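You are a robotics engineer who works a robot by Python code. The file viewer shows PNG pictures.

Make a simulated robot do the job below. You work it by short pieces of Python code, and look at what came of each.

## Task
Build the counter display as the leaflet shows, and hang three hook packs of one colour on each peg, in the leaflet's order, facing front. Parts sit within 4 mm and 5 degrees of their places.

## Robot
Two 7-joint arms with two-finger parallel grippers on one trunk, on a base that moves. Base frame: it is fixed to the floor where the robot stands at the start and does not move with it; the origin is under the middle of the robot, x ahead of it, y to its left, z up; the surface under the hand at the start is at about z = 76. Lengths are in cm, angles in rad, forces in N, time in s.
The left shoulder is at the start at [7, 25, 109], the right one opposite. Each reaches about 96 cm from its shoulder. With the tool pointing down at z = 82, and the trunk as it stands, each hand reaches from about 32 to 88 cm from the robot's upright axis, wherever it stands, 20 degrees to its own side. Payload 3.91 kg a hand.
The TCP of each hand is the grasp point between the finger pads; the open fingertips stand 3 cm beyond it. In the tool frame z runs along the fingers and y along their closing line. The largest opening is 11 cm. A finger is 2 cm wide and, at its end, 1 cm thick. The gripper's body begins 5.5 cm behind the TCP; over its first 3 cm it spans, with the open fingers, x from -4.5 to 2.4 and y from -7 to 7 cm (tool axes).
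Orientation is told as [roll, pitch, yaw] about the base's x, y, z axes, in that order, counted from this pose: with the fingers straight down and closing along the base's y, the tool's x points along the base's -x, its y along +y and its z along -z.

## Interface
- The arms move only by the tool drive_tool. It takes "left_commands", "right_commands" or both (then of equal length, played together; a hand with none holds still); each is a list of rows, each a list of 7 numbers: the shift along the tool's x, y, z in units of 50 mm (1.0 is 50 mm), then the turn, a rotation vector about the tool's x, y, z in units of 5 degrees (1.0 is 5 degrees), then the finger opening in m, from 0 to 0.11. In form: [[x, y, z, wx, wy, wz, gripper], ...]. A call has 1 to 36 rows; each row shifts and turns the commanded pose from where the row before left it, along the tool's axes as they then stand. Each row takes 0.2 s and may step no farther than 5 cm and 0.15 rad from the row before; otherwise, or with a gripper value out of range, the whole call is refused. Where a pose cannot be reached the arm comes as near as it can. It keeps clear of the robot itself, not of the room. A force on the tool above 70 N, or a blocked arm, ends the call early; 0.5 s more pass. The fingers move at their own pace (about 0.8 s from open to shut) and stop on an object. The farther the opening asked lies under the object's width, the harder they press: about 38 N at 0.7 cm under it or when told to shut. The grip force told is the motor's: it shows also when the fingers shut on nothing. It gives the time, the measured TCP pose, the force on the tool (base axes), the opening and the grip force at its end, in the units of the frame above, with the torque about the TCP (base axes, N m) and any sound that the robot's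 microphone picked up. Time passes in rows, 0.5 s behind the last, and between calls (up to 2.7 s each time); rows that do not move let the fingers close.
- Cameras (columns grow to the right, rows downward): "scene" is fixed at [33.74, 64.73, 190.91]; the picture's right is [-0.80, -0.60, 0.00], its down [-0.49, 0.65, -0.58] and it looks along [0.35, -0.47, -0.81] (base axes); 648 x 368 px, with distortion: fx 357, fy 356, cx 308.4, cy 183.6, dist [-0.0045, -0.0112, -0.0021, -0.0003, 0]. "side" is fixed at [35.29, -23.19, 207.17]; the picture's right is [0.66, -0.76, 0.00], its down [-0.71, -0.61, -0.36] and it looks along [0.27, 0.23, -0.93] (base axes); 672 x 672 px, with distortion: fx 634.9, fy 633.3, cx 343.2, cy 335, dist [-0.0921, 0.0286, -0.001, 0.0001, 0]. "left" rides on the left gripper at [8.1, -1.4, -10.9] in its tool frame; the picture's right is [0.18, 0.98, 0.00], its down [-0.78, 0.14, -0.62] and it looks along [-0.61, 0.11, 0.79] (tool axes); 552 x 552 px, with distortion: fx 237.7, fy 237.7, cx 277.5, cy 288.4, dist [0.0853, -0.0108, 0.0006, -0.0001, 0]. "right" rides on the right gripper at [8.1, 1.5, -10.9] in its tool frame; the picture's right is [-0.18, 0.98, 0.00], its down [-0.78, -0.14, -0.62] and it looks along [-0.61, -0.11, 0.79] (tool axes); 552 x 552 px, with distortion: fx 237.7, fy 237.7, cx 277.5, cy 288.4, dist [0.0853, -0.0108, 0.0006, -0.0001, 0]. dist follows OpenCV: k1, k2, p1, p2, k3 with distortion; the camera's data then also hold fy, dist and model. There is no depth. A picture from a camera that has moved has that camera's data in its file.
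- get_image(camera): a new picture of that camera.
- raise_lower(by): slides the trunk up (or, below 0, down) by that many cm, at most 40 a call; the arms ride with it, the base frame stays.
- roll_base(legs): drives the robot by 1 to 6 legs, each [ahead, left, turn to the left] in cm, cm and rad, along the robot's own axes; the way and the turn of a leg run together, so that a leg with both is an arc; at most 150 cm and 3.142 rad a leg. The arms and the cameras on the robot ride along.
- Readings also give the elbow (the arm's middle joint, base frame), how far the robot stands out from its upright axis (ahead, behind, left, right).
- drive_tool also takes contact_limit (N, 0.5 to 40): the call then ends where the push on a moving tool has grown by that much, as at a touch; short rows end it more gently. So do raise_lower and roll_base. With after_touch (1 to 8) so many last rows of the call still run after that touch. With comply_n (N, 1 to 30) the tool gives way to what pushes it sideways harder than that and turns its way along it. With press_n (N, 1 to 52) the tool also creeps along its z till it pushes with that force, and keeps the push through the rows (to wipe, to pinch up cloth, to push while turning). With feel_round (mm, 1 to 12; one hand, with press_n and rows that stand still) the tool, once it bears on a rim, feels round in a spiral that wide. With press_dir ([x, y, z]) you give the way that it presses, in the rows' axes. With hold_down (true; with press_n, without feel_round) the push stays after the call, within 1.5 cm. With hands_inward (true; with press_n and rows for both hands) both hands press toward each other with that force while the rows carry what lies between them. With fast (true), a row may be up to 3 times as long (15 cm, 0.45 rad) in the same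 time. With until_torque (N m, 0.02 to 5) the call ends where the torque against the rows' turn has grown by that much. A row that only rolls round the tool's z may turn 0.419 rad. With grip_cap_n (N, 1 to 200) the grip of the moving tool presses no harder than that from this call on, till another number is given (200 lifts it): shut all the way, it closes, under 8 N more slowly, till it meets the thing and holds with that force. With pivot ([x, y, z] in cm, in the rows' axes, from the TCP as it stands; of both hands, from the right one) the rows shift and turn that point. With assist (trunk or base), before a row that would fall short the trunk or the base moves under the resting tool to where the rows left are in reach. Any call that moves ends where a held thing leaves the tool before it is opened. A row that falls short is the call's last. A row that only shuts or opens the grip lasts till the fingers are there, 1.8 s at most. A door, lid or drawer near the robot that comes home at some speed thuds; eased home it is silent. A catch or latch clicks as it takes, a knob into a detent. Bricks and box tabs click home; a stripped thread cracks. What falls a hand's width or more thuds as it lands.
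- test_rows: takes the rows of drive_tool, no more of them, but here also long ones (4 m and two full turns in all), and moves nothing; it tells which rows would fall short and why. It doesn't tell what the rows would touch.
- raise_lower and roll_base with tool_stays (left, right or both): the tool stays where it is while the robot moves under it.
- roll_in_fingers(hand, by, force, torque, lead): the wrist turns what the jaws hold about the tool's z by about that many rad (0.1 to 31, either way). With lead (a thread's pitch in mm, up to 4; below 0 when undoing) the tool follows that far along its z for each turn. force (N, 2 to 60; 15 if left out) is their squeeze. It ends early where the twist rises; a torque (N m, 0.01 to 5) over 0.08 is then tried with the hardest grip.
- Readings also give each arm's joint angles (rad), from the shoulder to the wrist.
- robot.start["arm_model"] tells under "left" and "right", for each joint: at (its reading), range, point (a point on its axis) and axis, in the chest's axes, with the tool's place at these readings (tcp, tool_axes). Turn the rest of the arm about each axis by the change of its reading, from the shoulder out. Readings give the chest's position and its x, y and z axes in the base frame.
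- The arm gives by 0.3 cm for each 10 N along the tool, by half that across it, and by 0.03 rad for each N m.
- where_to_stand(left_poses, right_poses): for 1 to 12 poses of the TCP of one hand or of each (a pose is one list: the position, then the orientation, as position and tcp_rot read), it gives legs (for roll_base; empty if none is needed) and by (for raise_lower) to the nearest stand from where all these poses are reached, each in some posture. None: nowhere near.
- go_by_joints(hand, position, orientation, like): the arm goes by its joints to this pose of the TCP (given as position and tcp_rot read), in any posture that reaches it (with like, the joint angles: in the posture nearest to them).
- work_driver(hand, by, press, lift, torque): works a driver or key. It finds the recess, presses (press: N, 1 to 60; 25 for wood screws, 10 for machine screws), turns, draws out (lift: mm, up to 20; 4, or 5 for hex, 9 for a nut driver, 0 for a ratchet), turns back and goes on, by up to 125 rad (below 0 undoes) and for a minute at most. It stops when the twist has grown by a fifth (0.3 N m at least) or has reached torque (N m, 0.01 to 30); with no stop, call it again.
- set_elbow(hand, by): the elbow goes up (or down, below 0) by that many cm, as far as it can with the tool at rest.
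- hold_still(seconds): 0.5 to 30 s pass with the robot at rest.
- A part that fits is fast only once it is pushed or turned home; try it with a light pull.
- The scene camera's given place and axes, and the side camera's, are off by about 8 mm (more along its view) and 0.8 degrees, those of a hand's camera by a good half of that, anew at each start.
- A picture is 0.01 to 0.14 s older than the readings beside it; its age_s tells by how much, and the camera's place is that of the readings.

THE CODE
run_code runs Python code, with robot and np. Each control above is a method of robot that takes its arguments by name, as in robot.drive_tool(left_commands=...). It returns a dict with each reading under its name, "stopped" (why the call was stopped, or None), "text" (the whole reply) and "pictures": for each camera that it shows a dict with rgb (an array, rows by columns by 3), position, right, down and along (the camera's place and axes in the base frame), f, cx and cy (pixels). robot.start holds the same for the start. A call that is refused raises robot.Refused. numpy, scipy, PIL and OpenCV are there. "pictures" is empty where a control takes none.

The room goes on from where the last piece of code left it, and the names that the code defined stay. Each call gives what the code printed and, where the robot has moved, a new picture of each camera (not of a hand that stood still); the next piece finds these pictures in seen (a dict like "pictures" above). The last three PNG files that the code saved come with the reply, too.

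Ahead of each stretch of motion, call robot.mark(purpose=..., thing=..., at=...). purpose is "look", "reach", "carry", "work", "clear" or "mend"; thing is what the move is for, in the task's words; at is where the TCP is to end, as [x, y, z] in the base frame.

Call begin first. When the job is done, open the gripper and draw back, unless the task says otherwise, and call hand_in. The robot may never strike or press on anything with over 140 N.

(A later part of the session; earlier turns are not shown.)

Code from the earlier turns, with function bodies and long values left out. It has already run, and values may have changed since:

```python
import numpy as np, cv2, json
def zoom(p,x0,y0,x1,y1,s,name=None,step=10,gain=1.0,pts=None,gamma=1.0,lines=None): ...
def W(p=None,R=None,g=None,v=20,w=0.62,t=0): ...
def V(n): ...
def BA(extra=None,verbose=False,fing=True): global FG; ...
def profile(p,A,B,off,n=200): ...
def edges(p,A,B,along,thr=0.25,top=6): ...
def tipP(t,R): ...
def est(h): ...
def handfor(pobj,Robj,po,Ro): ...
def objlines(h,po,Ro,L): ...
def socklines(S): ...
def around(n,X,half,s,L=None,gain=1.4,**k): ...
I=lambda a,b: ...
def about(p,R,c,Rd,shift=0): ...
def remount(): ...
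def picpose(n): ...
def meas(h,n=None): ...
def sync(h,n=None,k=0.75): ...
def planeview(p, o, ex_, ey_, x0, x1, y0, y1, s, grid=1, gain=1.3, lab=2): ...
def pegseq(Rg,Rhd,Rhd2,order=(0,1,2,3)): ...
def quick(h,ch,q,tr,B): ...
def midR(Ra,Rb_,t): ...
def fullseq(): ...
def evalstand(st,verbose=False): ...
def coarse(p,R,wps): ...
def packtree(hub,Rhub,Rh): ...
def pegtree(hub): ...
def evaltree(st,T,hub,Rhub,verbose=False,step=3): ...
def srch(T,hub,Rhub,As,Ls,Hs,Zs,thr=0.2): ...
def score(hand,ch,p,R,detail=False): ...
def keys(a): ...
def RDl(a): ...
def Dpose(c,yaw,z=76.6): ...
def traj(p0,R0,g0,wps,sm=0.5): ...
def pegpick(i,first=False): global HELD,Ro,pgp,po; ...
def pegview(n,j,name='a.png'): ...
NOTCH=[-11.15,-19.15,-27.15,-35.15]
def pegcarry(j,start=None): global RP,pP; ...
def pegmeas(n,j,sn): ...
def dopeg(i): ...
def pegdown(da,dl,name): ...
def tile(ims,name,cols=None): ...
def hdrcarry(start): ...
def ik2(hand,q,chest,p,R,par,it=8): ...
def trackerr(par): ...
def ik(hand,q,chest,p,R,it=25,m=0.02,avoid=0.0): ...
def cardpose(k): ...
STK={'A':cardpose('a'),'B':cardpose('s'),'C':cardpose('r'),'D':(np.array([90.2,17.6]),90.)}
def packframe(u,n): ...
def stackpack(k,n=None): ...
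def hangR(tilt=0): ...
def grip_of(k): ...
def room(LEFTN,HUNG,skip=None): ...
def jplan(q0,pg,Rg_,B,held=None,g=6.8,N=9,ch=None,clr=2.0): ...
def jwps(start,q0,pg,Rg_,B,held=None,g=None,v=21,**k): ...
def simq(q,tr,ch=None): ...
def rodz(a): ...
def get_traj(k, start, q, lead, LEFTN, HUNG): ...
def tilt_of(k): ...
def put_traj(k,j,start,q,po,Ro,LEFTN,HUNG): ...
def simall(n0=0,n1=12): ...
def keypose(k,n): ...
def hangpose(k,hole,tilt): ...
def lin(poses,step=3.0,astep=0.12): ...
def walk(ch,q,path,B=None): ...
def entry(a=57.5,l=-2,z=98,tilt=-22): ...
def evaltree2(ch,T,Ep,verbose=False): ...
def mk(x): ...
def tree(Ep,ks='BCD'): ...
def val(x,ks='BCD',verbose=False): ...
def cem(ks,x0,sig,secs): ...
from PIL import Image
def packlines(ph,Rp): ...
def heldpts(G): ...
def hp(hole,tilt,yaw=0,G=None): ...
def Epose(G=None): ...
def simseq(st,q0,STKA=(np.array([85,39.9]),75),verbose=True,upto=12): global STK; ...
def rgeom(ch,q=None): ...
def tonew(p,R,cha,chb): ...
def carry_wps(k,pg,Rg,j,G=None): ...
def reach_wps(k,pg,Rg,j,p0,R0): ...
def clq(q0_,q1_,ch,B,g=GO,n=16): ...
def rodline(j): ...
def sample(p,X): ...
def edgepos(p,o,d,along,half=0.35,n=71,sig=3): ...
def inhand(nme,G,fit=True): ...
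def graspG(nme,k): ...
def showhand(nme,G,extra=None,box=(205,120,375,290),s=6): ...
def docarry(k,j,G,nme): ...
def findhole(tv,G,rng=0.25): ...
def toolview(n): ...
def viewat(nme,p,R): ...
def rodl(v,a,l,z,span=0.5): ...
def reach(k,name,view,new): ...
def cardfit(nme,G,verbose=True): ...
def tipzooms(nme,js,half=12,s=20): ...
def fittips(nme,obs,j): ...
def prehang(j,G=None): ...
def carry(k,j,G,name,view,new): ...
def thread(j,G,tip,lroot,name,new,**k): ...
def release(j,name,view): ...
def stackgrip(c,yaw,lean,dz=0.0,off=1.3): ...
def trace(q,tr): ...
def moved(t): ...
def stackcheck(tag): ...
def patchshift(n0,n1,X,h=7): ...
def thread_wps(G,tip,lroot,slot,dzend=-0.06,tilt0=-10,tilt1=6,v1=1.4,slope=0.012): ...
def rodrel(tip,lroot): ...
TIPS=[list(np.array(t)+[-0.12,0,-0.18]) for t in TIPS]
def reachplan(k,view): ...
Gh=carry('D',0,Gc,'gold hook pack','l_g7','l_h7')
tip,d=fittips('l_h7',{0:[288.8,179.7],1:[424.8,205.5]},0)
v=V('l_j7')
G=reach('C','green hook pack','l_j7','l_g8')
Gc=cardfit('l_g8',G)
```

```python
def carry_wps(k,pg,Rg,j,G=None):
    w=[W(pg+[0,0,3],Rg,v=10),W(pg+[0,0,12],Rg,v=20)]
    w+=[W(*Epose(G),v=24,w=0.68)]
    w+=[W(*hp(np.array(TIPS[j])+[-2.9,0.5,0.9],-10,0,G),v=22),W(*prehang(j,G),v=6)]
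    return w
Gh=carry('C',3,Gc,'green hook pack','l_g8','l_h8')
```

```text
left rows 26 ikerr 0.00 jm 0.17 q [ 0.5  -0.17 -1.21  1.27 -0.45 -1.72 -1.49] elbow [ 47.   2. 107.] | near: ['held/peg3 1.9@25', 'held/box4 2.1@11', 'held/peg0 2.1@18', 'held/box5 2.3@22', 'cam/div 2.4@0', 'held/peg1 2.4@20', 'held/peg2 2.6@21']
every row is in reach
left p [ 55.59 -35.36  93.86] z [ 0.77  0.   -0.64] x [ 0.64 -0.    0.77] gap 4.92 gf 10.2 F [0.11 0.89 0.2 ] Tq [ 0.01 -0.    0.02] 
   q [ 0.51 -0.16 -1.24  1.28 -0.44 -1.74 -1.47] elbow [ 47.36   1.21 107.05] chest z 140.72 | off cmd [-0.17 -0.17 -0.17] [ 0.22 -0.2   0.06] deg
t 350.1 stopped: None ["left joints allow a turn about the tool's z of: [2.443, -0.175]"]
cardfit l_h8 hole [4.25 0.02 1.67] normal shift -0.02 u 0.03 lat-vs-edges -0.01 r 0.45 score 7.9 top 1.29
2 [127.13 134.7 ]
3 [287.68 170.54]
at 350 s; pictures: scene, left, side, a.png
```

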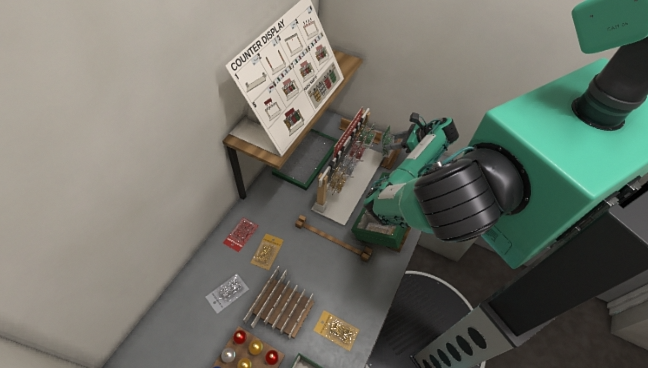

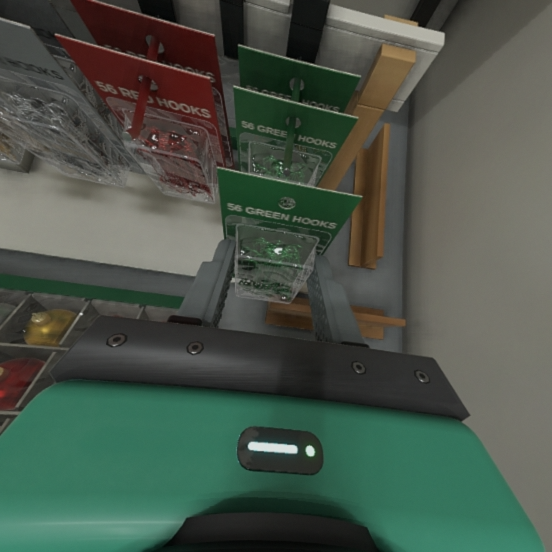

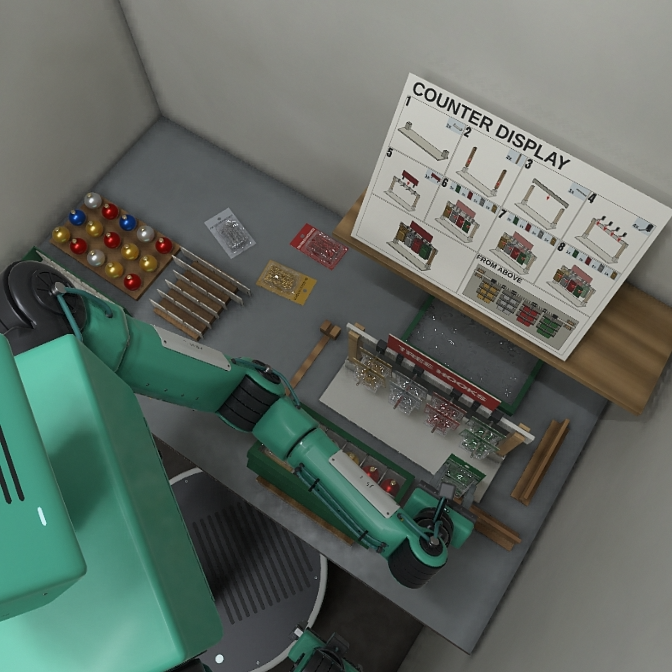

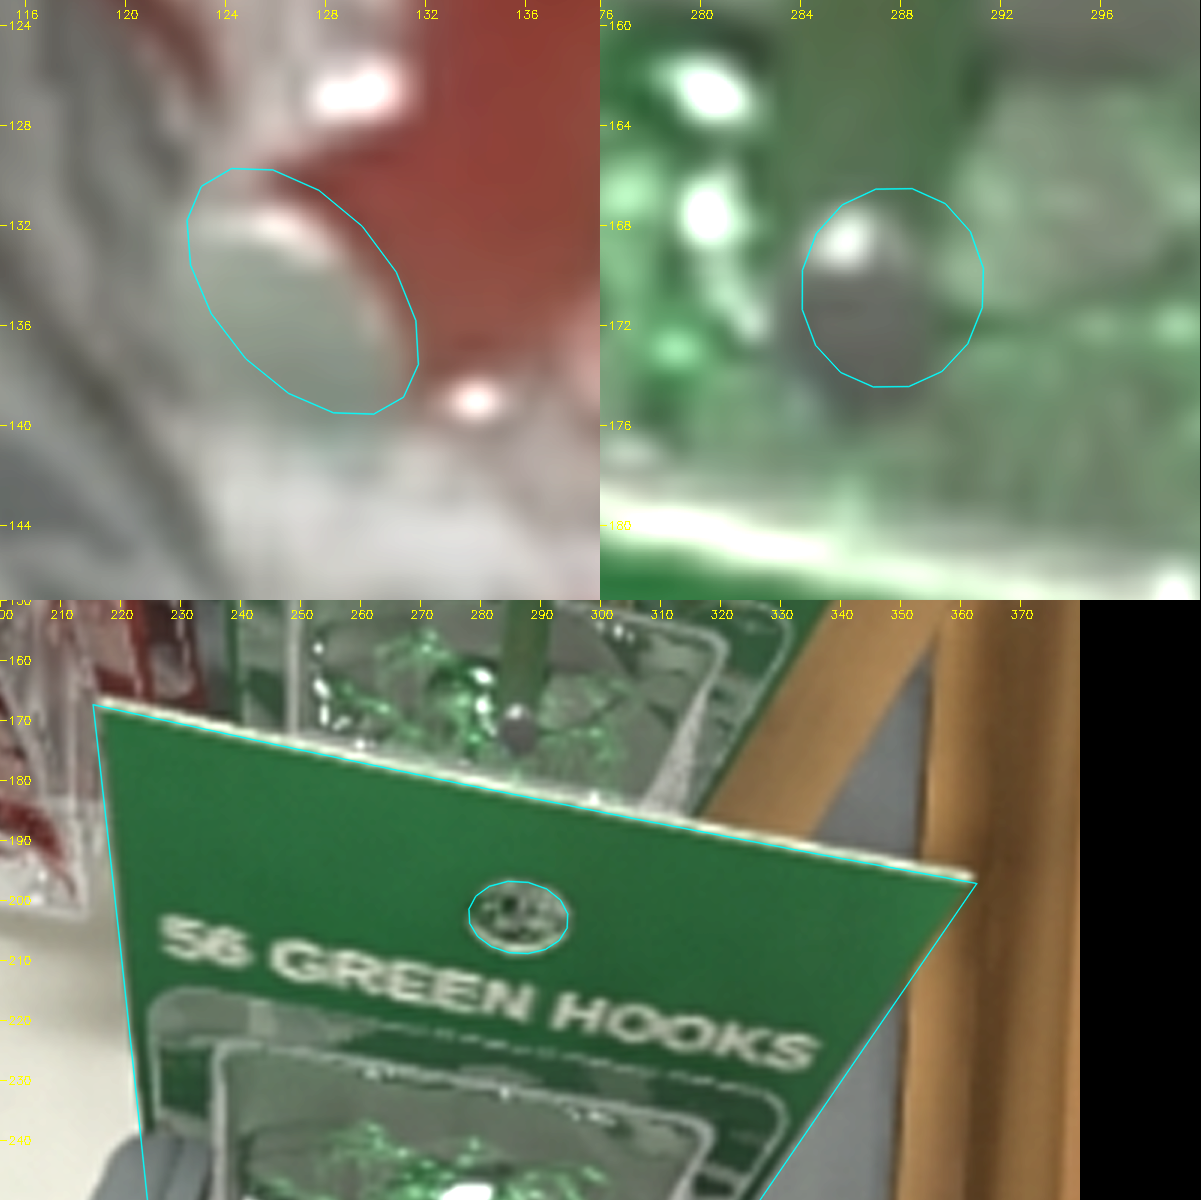

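```python
tip,d=fittips('l_h8',{2:[126.6,136.3],3:[286.3,172.3]},3)
r=thread(3,Gh,tip,NOTCH[3]+d[1]-0.06,'green hook pack','l_i8',tilt1=7)
```

```text
display shift [-0.06  0.05 -0.07] res [-0.1  0.3  0.2 -0.2]
tip [ 61.7  -35.16  95.76] rod l [-35.16 -35.17 -35.15 -35.01 -35.14]
left rows 17 ikerr 0.01 jm 0.24 q [ 0.56 -0.16 -1.36  1.08 -0.61 -1.68 -1.33] elbow [ 49.   1. 108.] | near: ['held/hung3 -1.2@16', 'fing/hung3 -0.0@16', 'fing/hung2 0.9@16', 'held/hung2 0.9@16']
every row is in reach
left p [ 60.01 -35.19  92.01] z [ 0.92 -0.   -0.4 ] x [ 0.4  -0.    0.92] gap 4.92 gf 10.1 F [0.12 0.19 1.  ] Tq [ 0.01 -0.    0.01] 
   q [ 0.55 -0.16 -1.34  1.09 -0.62 -1.68 -1.34] elbow [ 48.62   0.54 107.79] chest z 140.72 | off cmd [ 0.06 -0.06  0.01] [-0.    0.36  0.01] deg
t 353.9 stopped: None ["left joints allow a turn about the tool's z of: [2.269, -0.524]"]
cardfit l_i8 hole [4.17 0.03 1.72] normal shift -0.01 u -0.09 lat-vs-edges -0.01 r 0.42 score 5.1 top 1.50
at 354 s; pictures: scene, left, side, a.png
```

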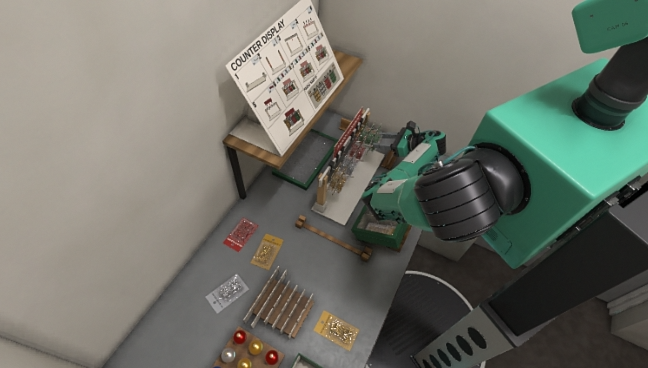

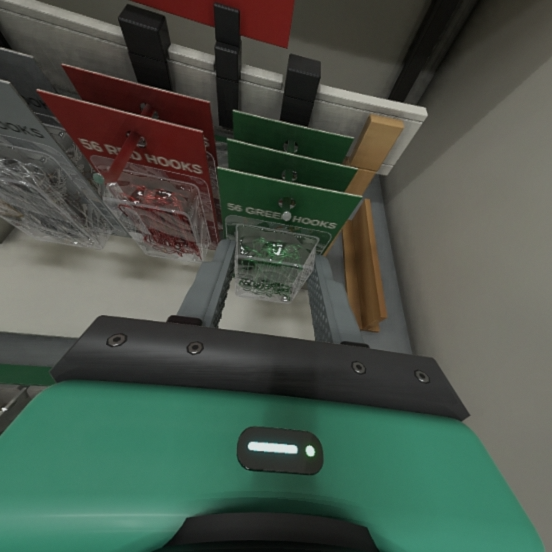

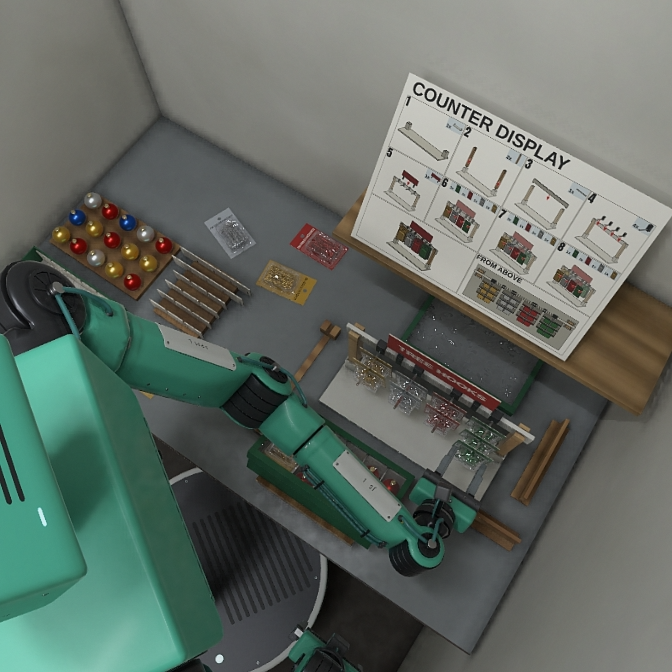

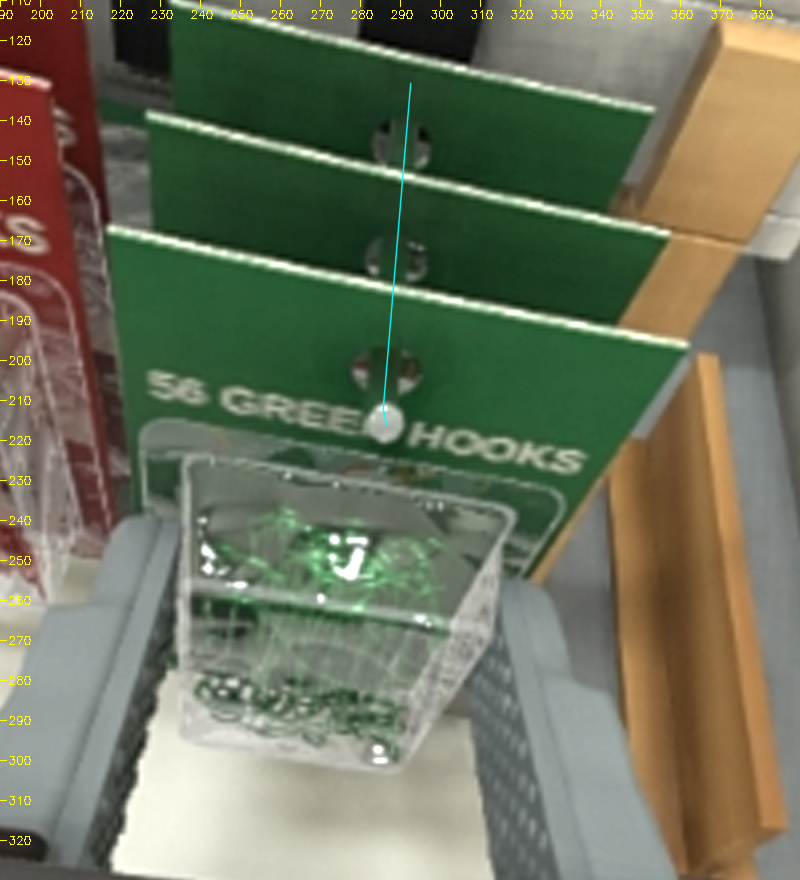

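```python
r=release(3,'green hook pack','l_j8')
v=V('l_j8'); Image.fromarray(zoom(v,60,20,460,280,3,gain=1.5)).save('c.png')
STK['D']=(np.array([90.3,17.55]),90.0)
G=reach('D','red hook pack','l_j8','l_g9'); Gc=cardfit('l_g9',G)
```

```text
left rows 8 ikerr 0.02 jm 0.24 q [ 0.5  -0.16 -1.26  1.29 -0.47 -1.76 -1.46] elbow [ 47.   1. 107.] | near: ['fing/hung2 0.1@0']
left p [ 54.89 -35.24  94.33] z [ 0.79  0.   -0.62] x [ 0.62 -0.    0.79] gap 6.62 gf 0.1 F [ 0.14 -0.52  0.8 ] Tq [ 0.    0.02 -0.02] 
   q [ 0.5  -0.17 -1.25  1.29 -0.48 -1.76 -1.46] elbow [ 47.01   1.37 106.65] chest z 140.72 | off cmd [-0.02 -0.11 -0.08] [ 0.04 -0.02 -0.02] deg
t 356.2 stopped: None ["left joints allow a turn about the tool's z of: [2.443, -0.175]"]
left rows 30 ikerr 0.01 jm 0.18 q [ 0.33  0.77 -0.44  0.82  1.56 -1.04 -1.6 ] elbow [ 58.  36. 114.] | near: ['fing/hung3 2.7@2', 'fing/peg0 2.8@5']
every row is in reach
left p [90.32 19.43 79.59] z [-0.   -0.5  -0.87] x [ 0.    0.87 -0.5 ] gap 4.96 gf 10.5 F [ 0.69 -0.09  0.3 ] Tq [ 0.   -0.05  0.01] 
   q [ 0.34  0.79 -0.5   0.85  1.6  -1.02 -1.58] elbow [ 58.76  36.86 114.12] chest z 140.68 | off cmd [ 0.02 -0.05 -0.01] [-0.08  0.1  -0.11] deg
t 364.5 stopped: None ["left joints allow a turn about the tool's z of: [1.396, -4.538]"]
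plane offset -0.03
hole shift u -0.30 lat -0.04 r 0.42 score 5.3 | width 6.96 centre 0.02 top 1.29 yaw 1.7 hole in tool [3.9  0.04 1.61]
cardfit l_g9 hole [3.93 0.02 1.55] normal shift 0.04 u 0.00 lat-vs-edges -0.01 r 0.42 score 5.3 top 1.23
at 365 s; pictures: scene, left, side, c.png, a.png
```

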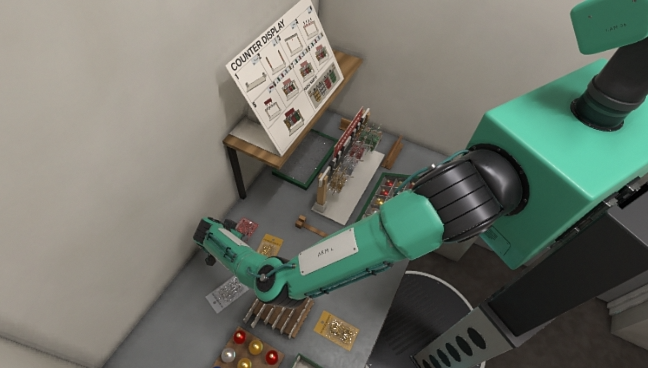

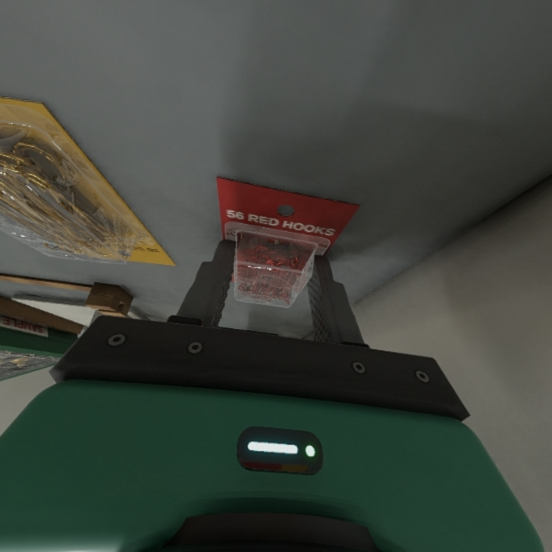

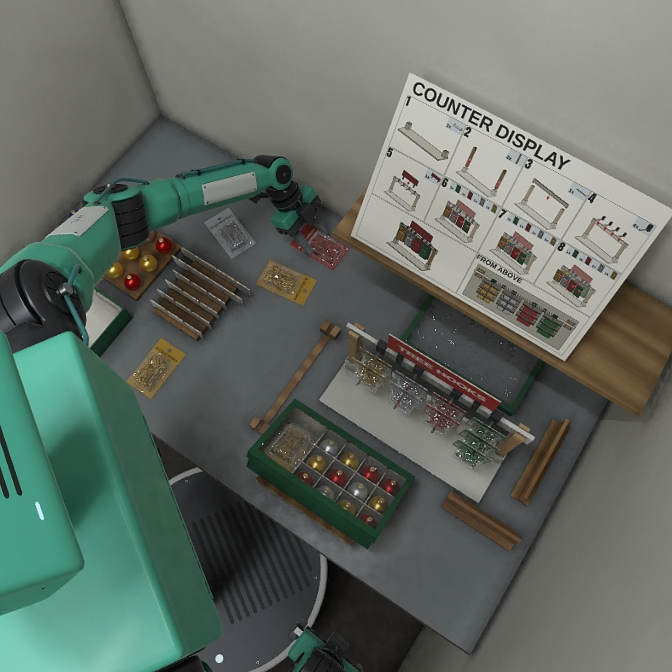

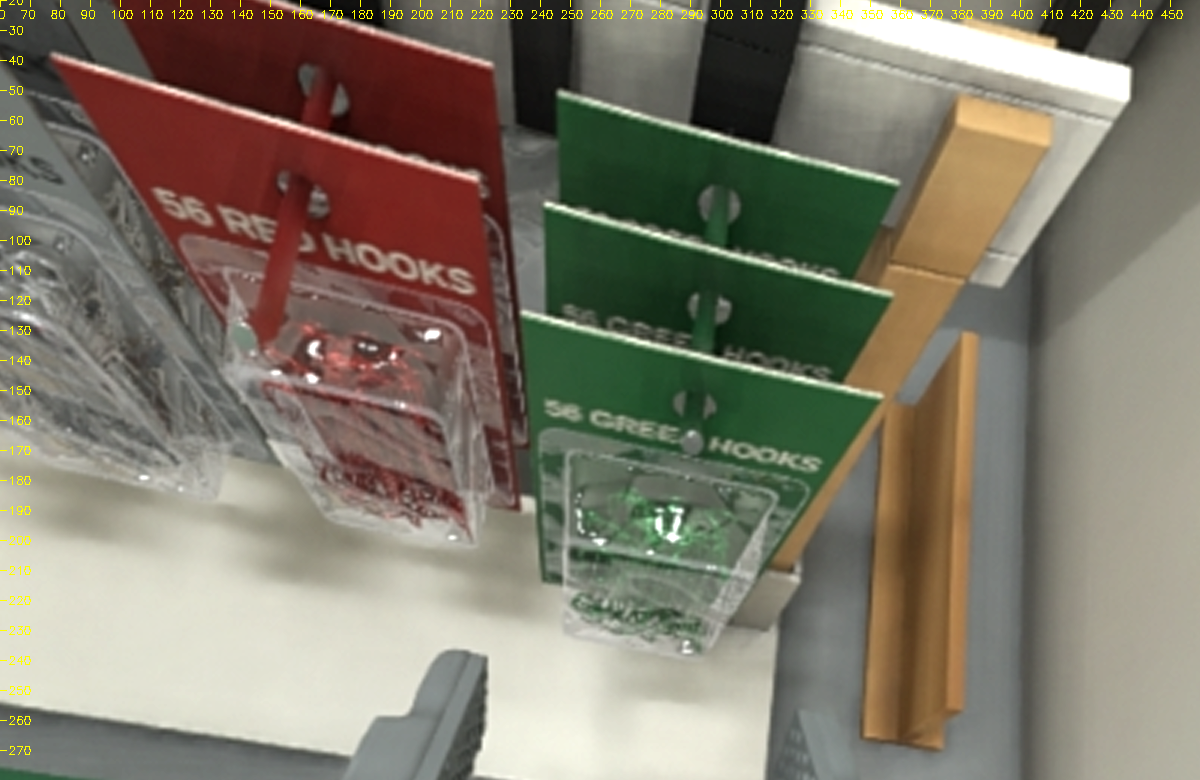

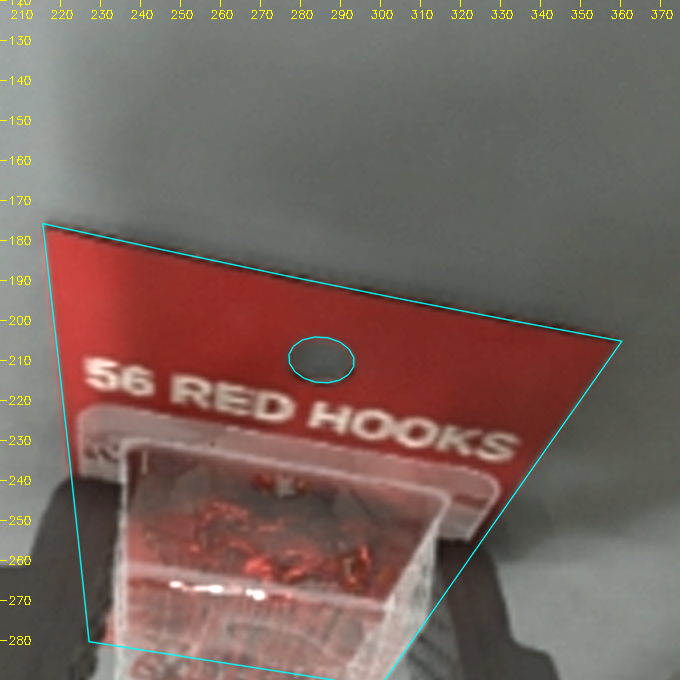

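```python
Gh=carry('D',2,Gc,'red hook pack','l_g9','l_h9')
```

```text
left rows 29 ikerr 0.00 jm 0.16 q [ 0.4   0.02 -1.21  1.55 -0.49 -1.8  -1.53] elbow [ 48.   9. 104.] | near: ['held/hung3 1.3@28', 'fing/hung3 1.9@28', 'held/peg2 1.9@28', 'held/box5 2.1@26', 'held/peg0 2.3@23', 'held/peg1 2.6@24', 'fing/peg0 2.9@23']
every row is in reach
left p [ 56.03 -26.89  93.98] z [ 0.76  0.   -0.65] x [ 0.65 -0.    0.76] gap 4.96 gf 10.7 F [ 0.78  0.61 -0.1 ] Tq [0. 0. 0.] 
   q [ 0.44  0.04 -1.26  1.57 -0.43 -1.82 -1.48] elbow [ 49.95   9.25 104.45] chest z 140.8 | off cmd [ 0.05  0.26 -0.21] [ 0.09  0.28 -0.07] deg
t 371.2 stopped: None ["left joints allow a turn about the tool's z of: [2.618, -2.094]"]
cardfit l_h9 hole [3.91 0.02 1.55] normal shift 0.01 u -0.03 lat-vs-edges -0.01 r 0.43 score 7.7 top 1.28
1 [135.11 144.45]
2 [290.69 179.16]
3 [428.91 204.16]
at 371 s; pictures: scene, left, side, a.png
```

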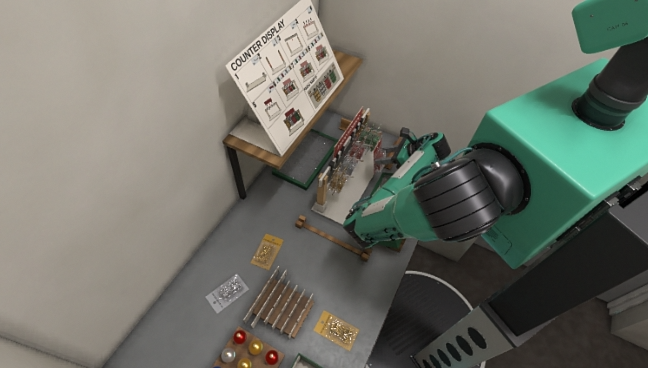

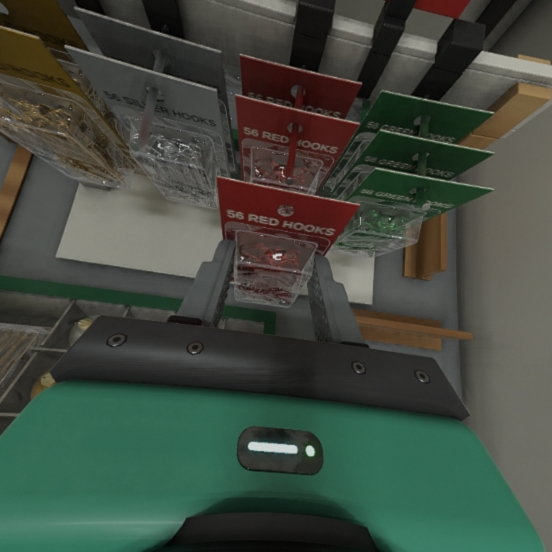

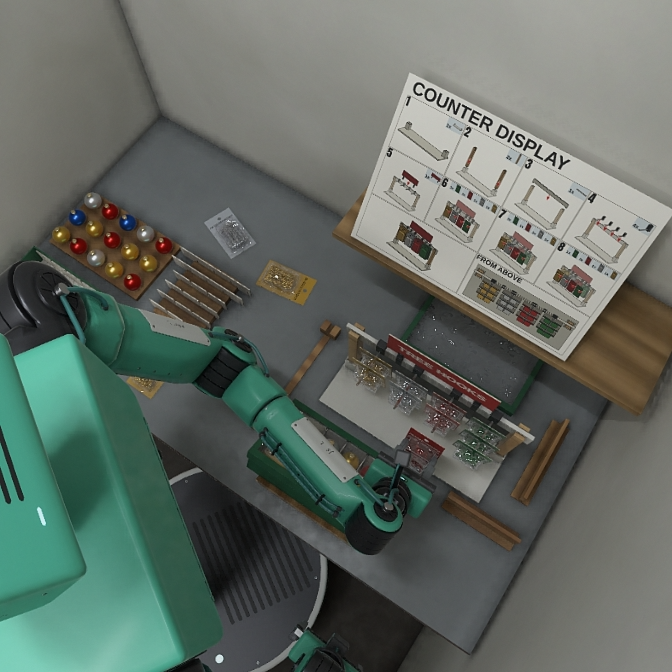

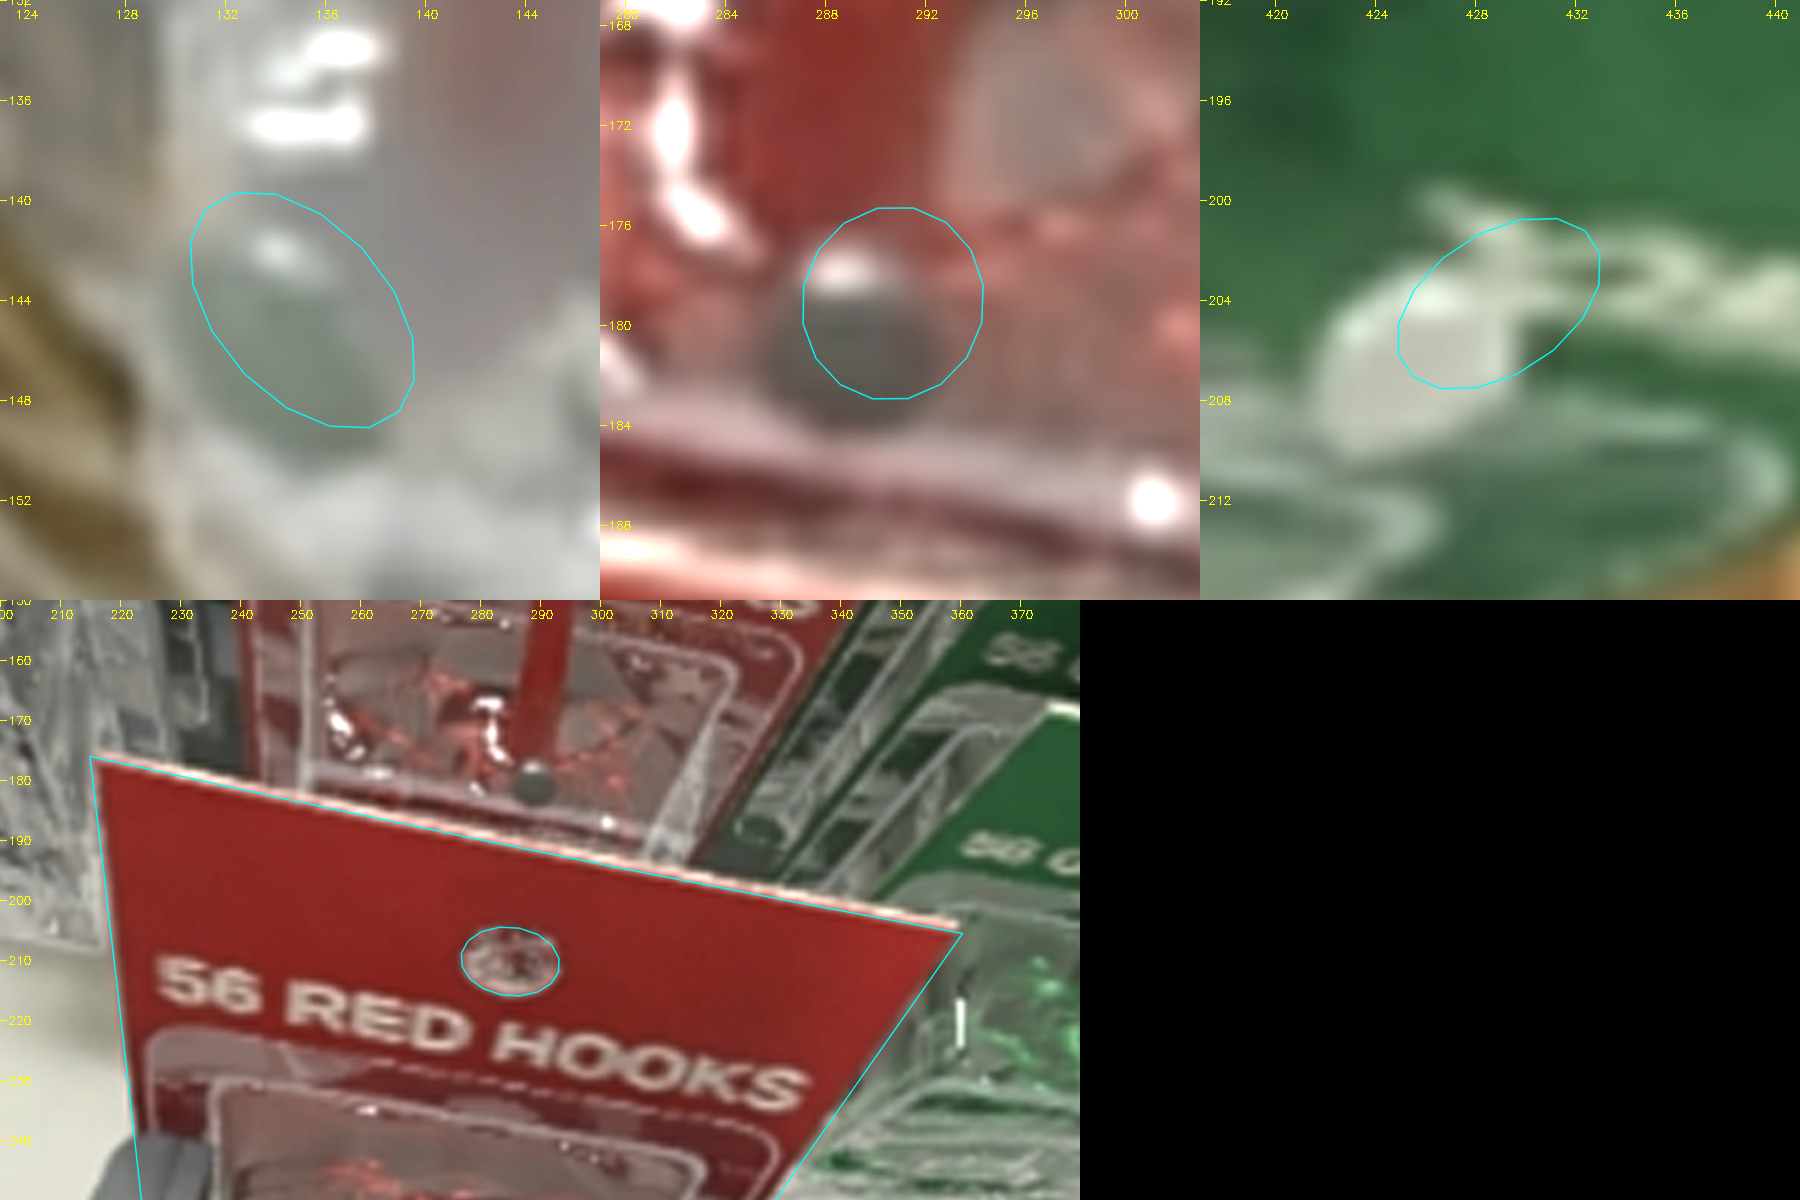

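```python
tip,d=fittips('l_h9',{1:[134.0,146.0],2:[288.9,181.1],3:[425.7,206.6]},2)
r=thread(2,Gh,tip,NOTCH[2]+d[1]-0.06,'red hook pack','l_i9',tilt1=7)
```

```text
display shift [-0.06  0.08 -0.1 ] res [ 0.   0.6 -0.1 -0.1  0.5 -0.6]
tip [ 61.63 -27.09  95.74] rod l [-27.08 -27.04 -27.07 -26.88 -26.7 ]
left rows 16 ikerr 0.01 jm 0.20 q [ 0.46  0.04 -1.32  1.38 -0.69 -1.74 -1.39] elbow [ 50.   9. 105.] | near: ['held/hung2 -1.2@15', 'fing/hung2 -0.2@15', 'fing/hung3 0.5@15', 'fing/hung1 0.8@13', 'held/hung1 0.8@12', 'held/hung3 1.0@15', 'held/box5 2.2@0']
every row is in reach
left p [ 60.21 -27.02  92.28] z [ 0.92  0.   -0.39] x [ 0.39 -0.    0.92] gap 4.96 gf 10.8 F [-0.12 -0.19  0.1 ] Tq [ 0.03  0.01 -0.01] 
   q [ 0.49  0.04 -1.37  1.39 -0.64 -1.77 -1.37] elbow [ 51.22   8.52 105.56] chest z 140.8 | off cmd [0.03 0.06 0.04] [ 0.17 -0.08  0.05] deg
t 374.8 stopped: None ["left joints allow a turn about the tool's z of: [2.618, -3.665]"]
cardfit l_i9 hole [3.95 0.03 1.44] normal shift 0.07 u 0.00 lat-vs-edges 0.03 r 0.43 score 5.1 top 1.41
at 375 s; pictures: scene, left, side, a.png
```

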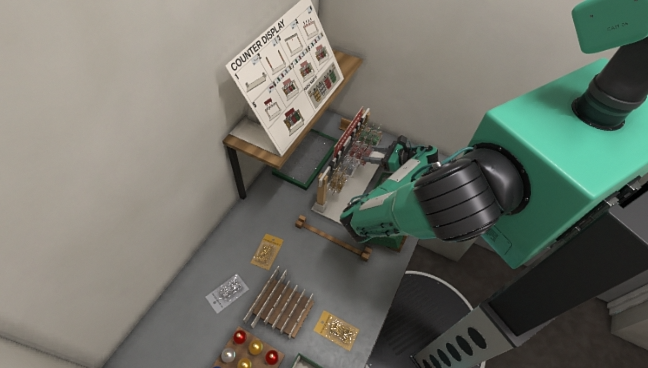

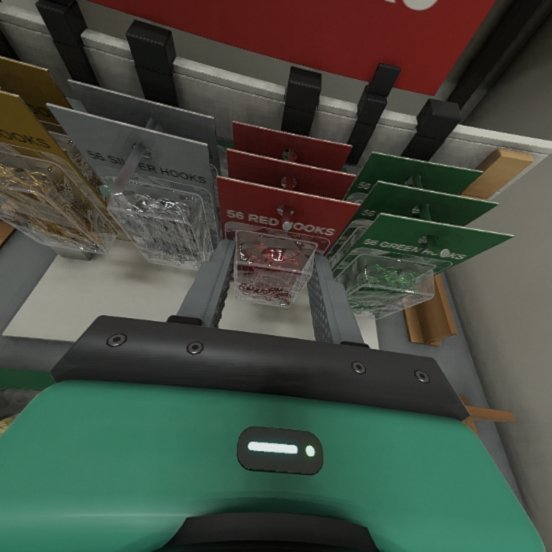

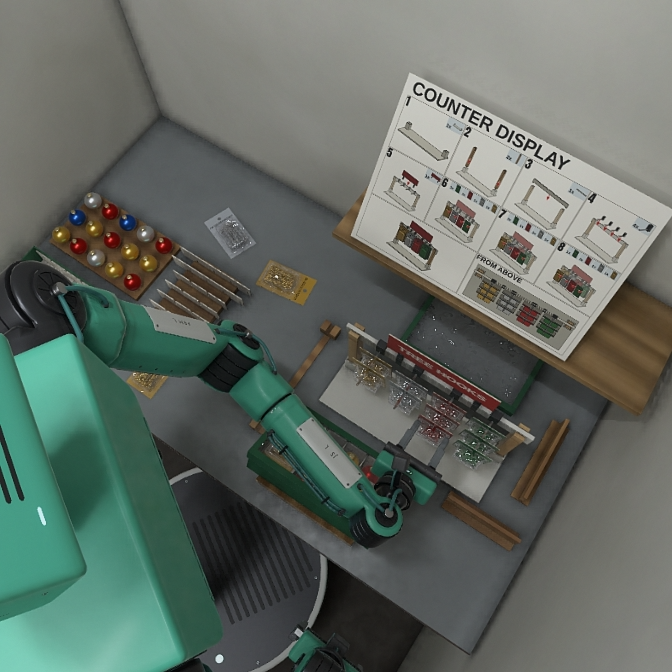

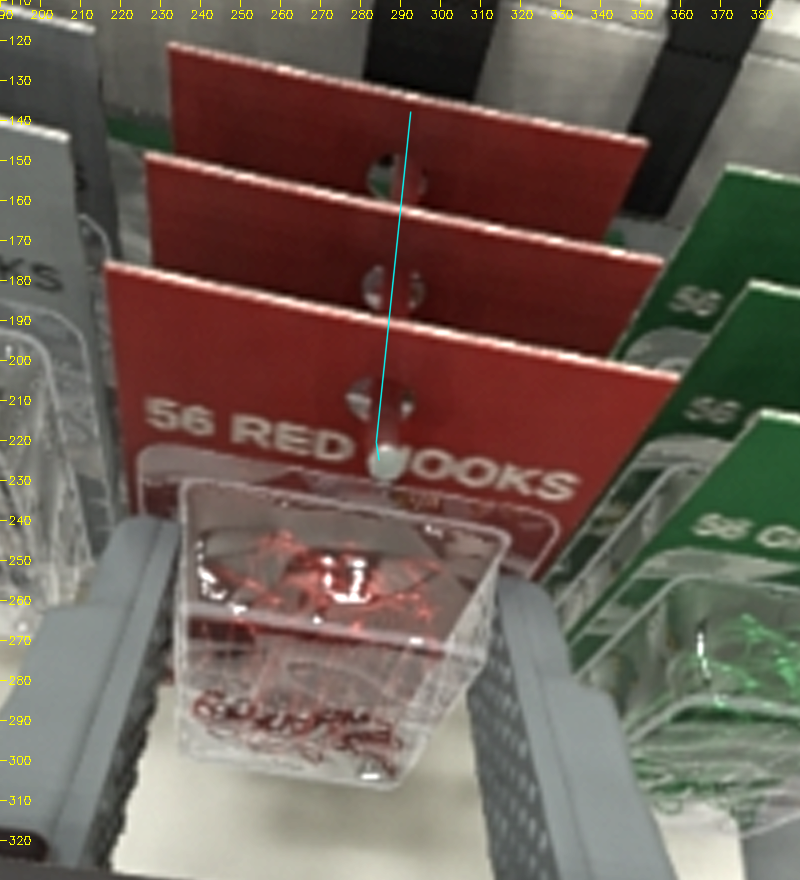

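```python
r=release(2,'red hook pack','l_j9')
v=V('l_j9'); Image.fromarray(zoom(v,60,20,520,280,3,gain=1.5)).save('c.png')
G=reach('A','silver hook pack','l_j9','l_g10'); Gc=cardfit('l_g10',G)
```

```text
left rows 8 ikerr 0.01 jm 0.19 q [ 0.4   0.02 -1.25  1.56 -0.52 -1.82 -1.5 ] elbow [ 48.   9. 104.] | near: ['fing/hung3 -0.3@0', 'fing/hung1 0.0@0']
left p [ 55.04 -26.97  94.41] z [ 0.79  0.01 -0.62] x [ 0.62 -0.    0.79] gap 6.67 gf 0.1 F [0.22 0.17 0.  ] Tq [ 0.   -0.04 -0.01] 
   q [ 0.43  0.02 -1.28  1.56 -0.49 -1.84 -1.48] elbow [ 49.14   8.81 104.6 ] chest z 140.8 | off cmd [ 0.13  0.11 -0.  ] [ 0.39 -0.03  0.08] deg
t 377.0 stopped: None ["left joints allow a turn about the tool's z of: [2.618, -2.094]"]
left rows 26 ikerr 0.02 jm 0.17 q [ 0.22  1.02 -0.74  0.68  2.08 -1.16 -2.28] elbow [ 57.  44. 120.] | near: ['fing/hung2 2.6@1', 'fing/hung3 2.8@0', 'fing/peg0 3.0@3']
every row is in reach
left p [82.27 38.89 79.39] z [-0.17 -0.47 -0.86] x [ 0.29  0.81 -0.5 ] gap 4.92 gf 10.6 F [ 0.72 -1.5   0.  ] Tq [-0.03  0.02  0.  ] 
   q [ 0.24  1.05 -0.85  0.71  2.17 -1.12 -2.28] elbow [ 57.91  44.39 120.55] chest z 140.93 | off cmd [ 0.02 -0.11 -0.21] [-0.2   0.02  0.15] deg
t 384.8 stopped: None ["left joints allow a turn about the tool's z of: [0.698, -5.411]"]
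plane offset 0.10
hole shift u -0.24 lat -0.03 r 0.45 score 8.2 | width 6.95 centre 0.01 top 1.29 yaw -0.0 hole in tool [3.89 0.04 1.47]
cardfit l_g10 hole [3.91 0.02 1.42] normal shift 0.04 u 0.00 lat-vs-edges 0.00 r 0.45 score 8.2 top 1.28
at 385 s; pictures: scene, left, side, c.png, a.png
```

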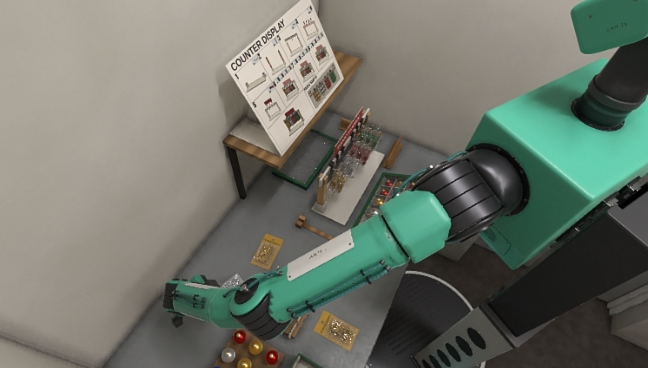

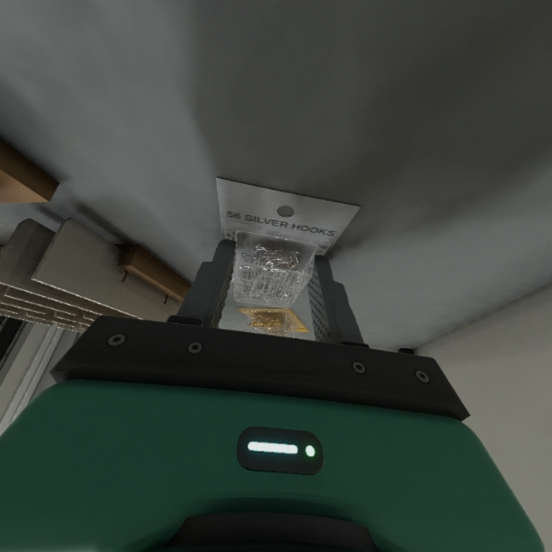

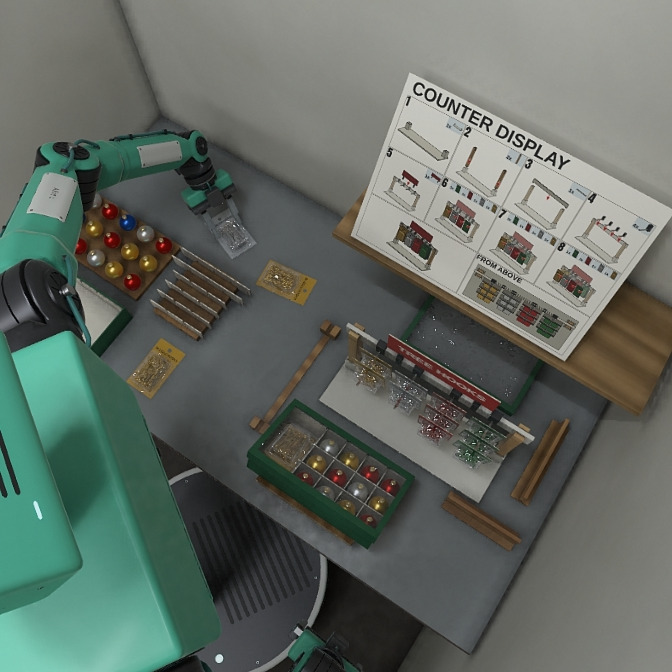

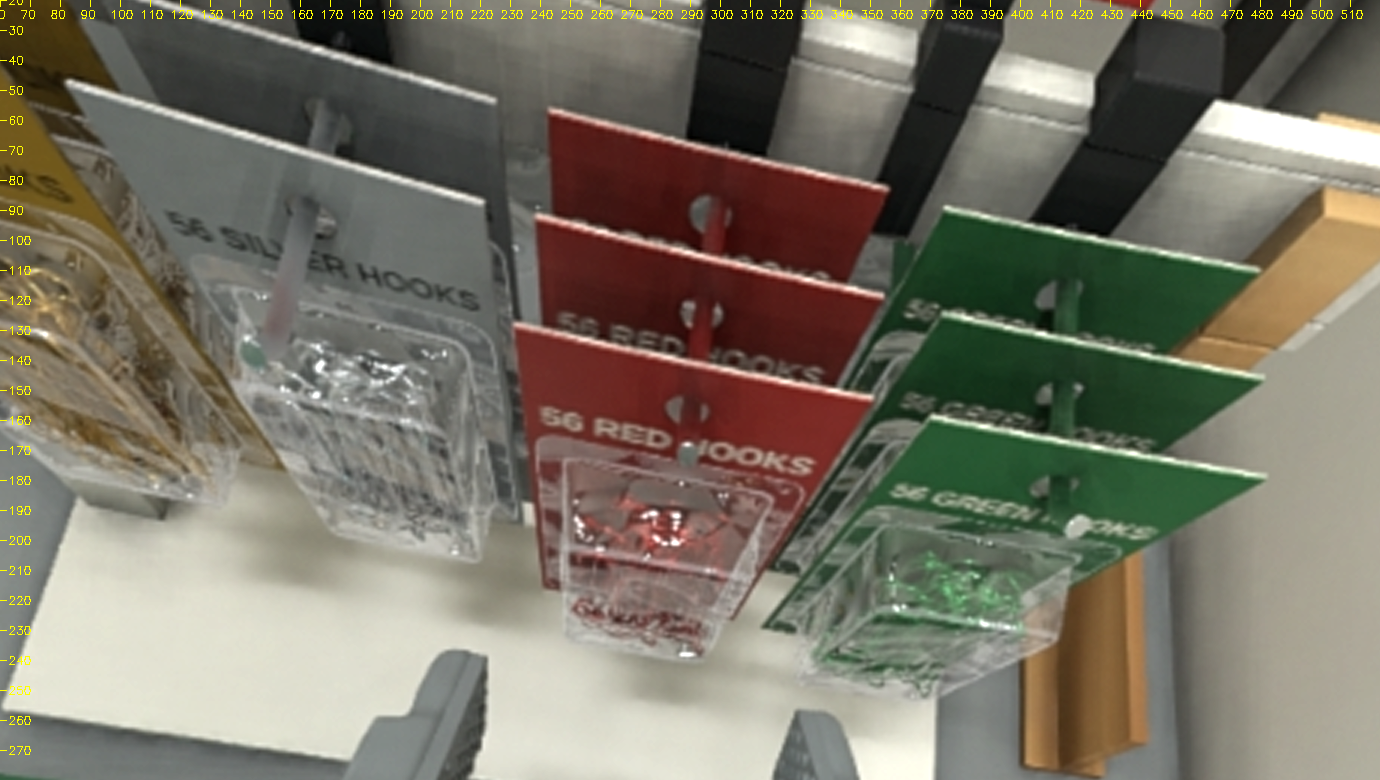

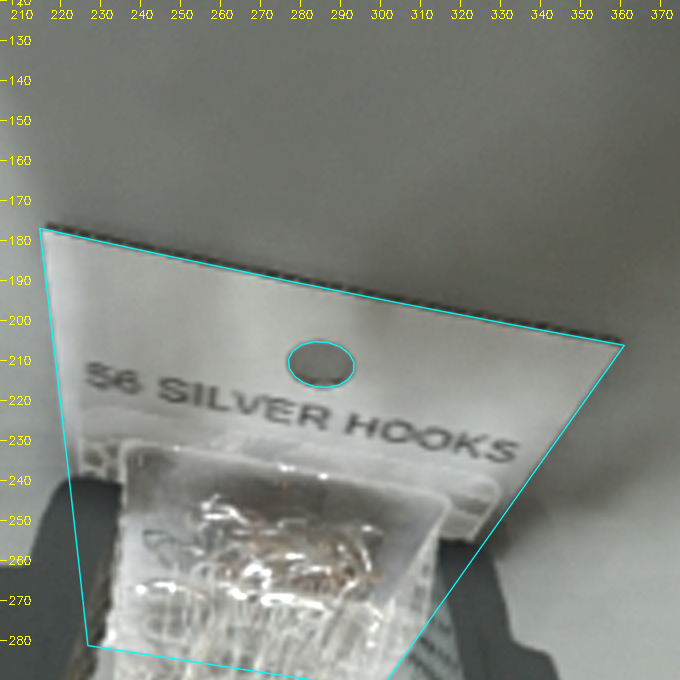

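```python
Gh=carry('A',1,Gc,'silver hook pack','l_g10','l_h10')
```

```text
left rows 25 ikerr 0.02 jm 0.16 q [ 0.32  0.19 -1.22  1.77 -0.5  -1.82 -1.52] elbow [ 49.  17. 104.] | near: ['held/hung2 1.3@24', 'fing/hung2 1.8@24', 'held/peg1 2.0@24', 'held/box5 2.1@22', 'held/peg0 2.6@20']
every row is in reach
left p [ 56.13 -19.01  94.11] z [ 0.76 -0.   -0.65] x [0.65 0.   0.76] gap 4.92 gf 11.3 F [-0.33  1.35 -1.3 ] Tq [-0.02 -0.06  0.  ] 
   q [ 0.37  0.22 -1.27  1.79 -0.46 -1.85 -1.47] elbow [ 50.73  16.89 104.04] chest z 140.98 | off cmd [0.06 0.16 0.04] [-0.22  0.06  0.15] deg
t 390.7 stopped: None ["left joints allow a turn about the tool's z of: [2.793, -3.142]"]
cardfit l_h10 hole [ 3.94 -0.02  1.34] normal shift 0.05 u 0.00 lat-vs-edges 0.01 r 0.43 score 4.9 top 1.41
0 [132.46 143.73]
1 [289.5  180.45]
2 [426.31 205.59]
at 391 s; pictures: scene, left, side, a.png
```

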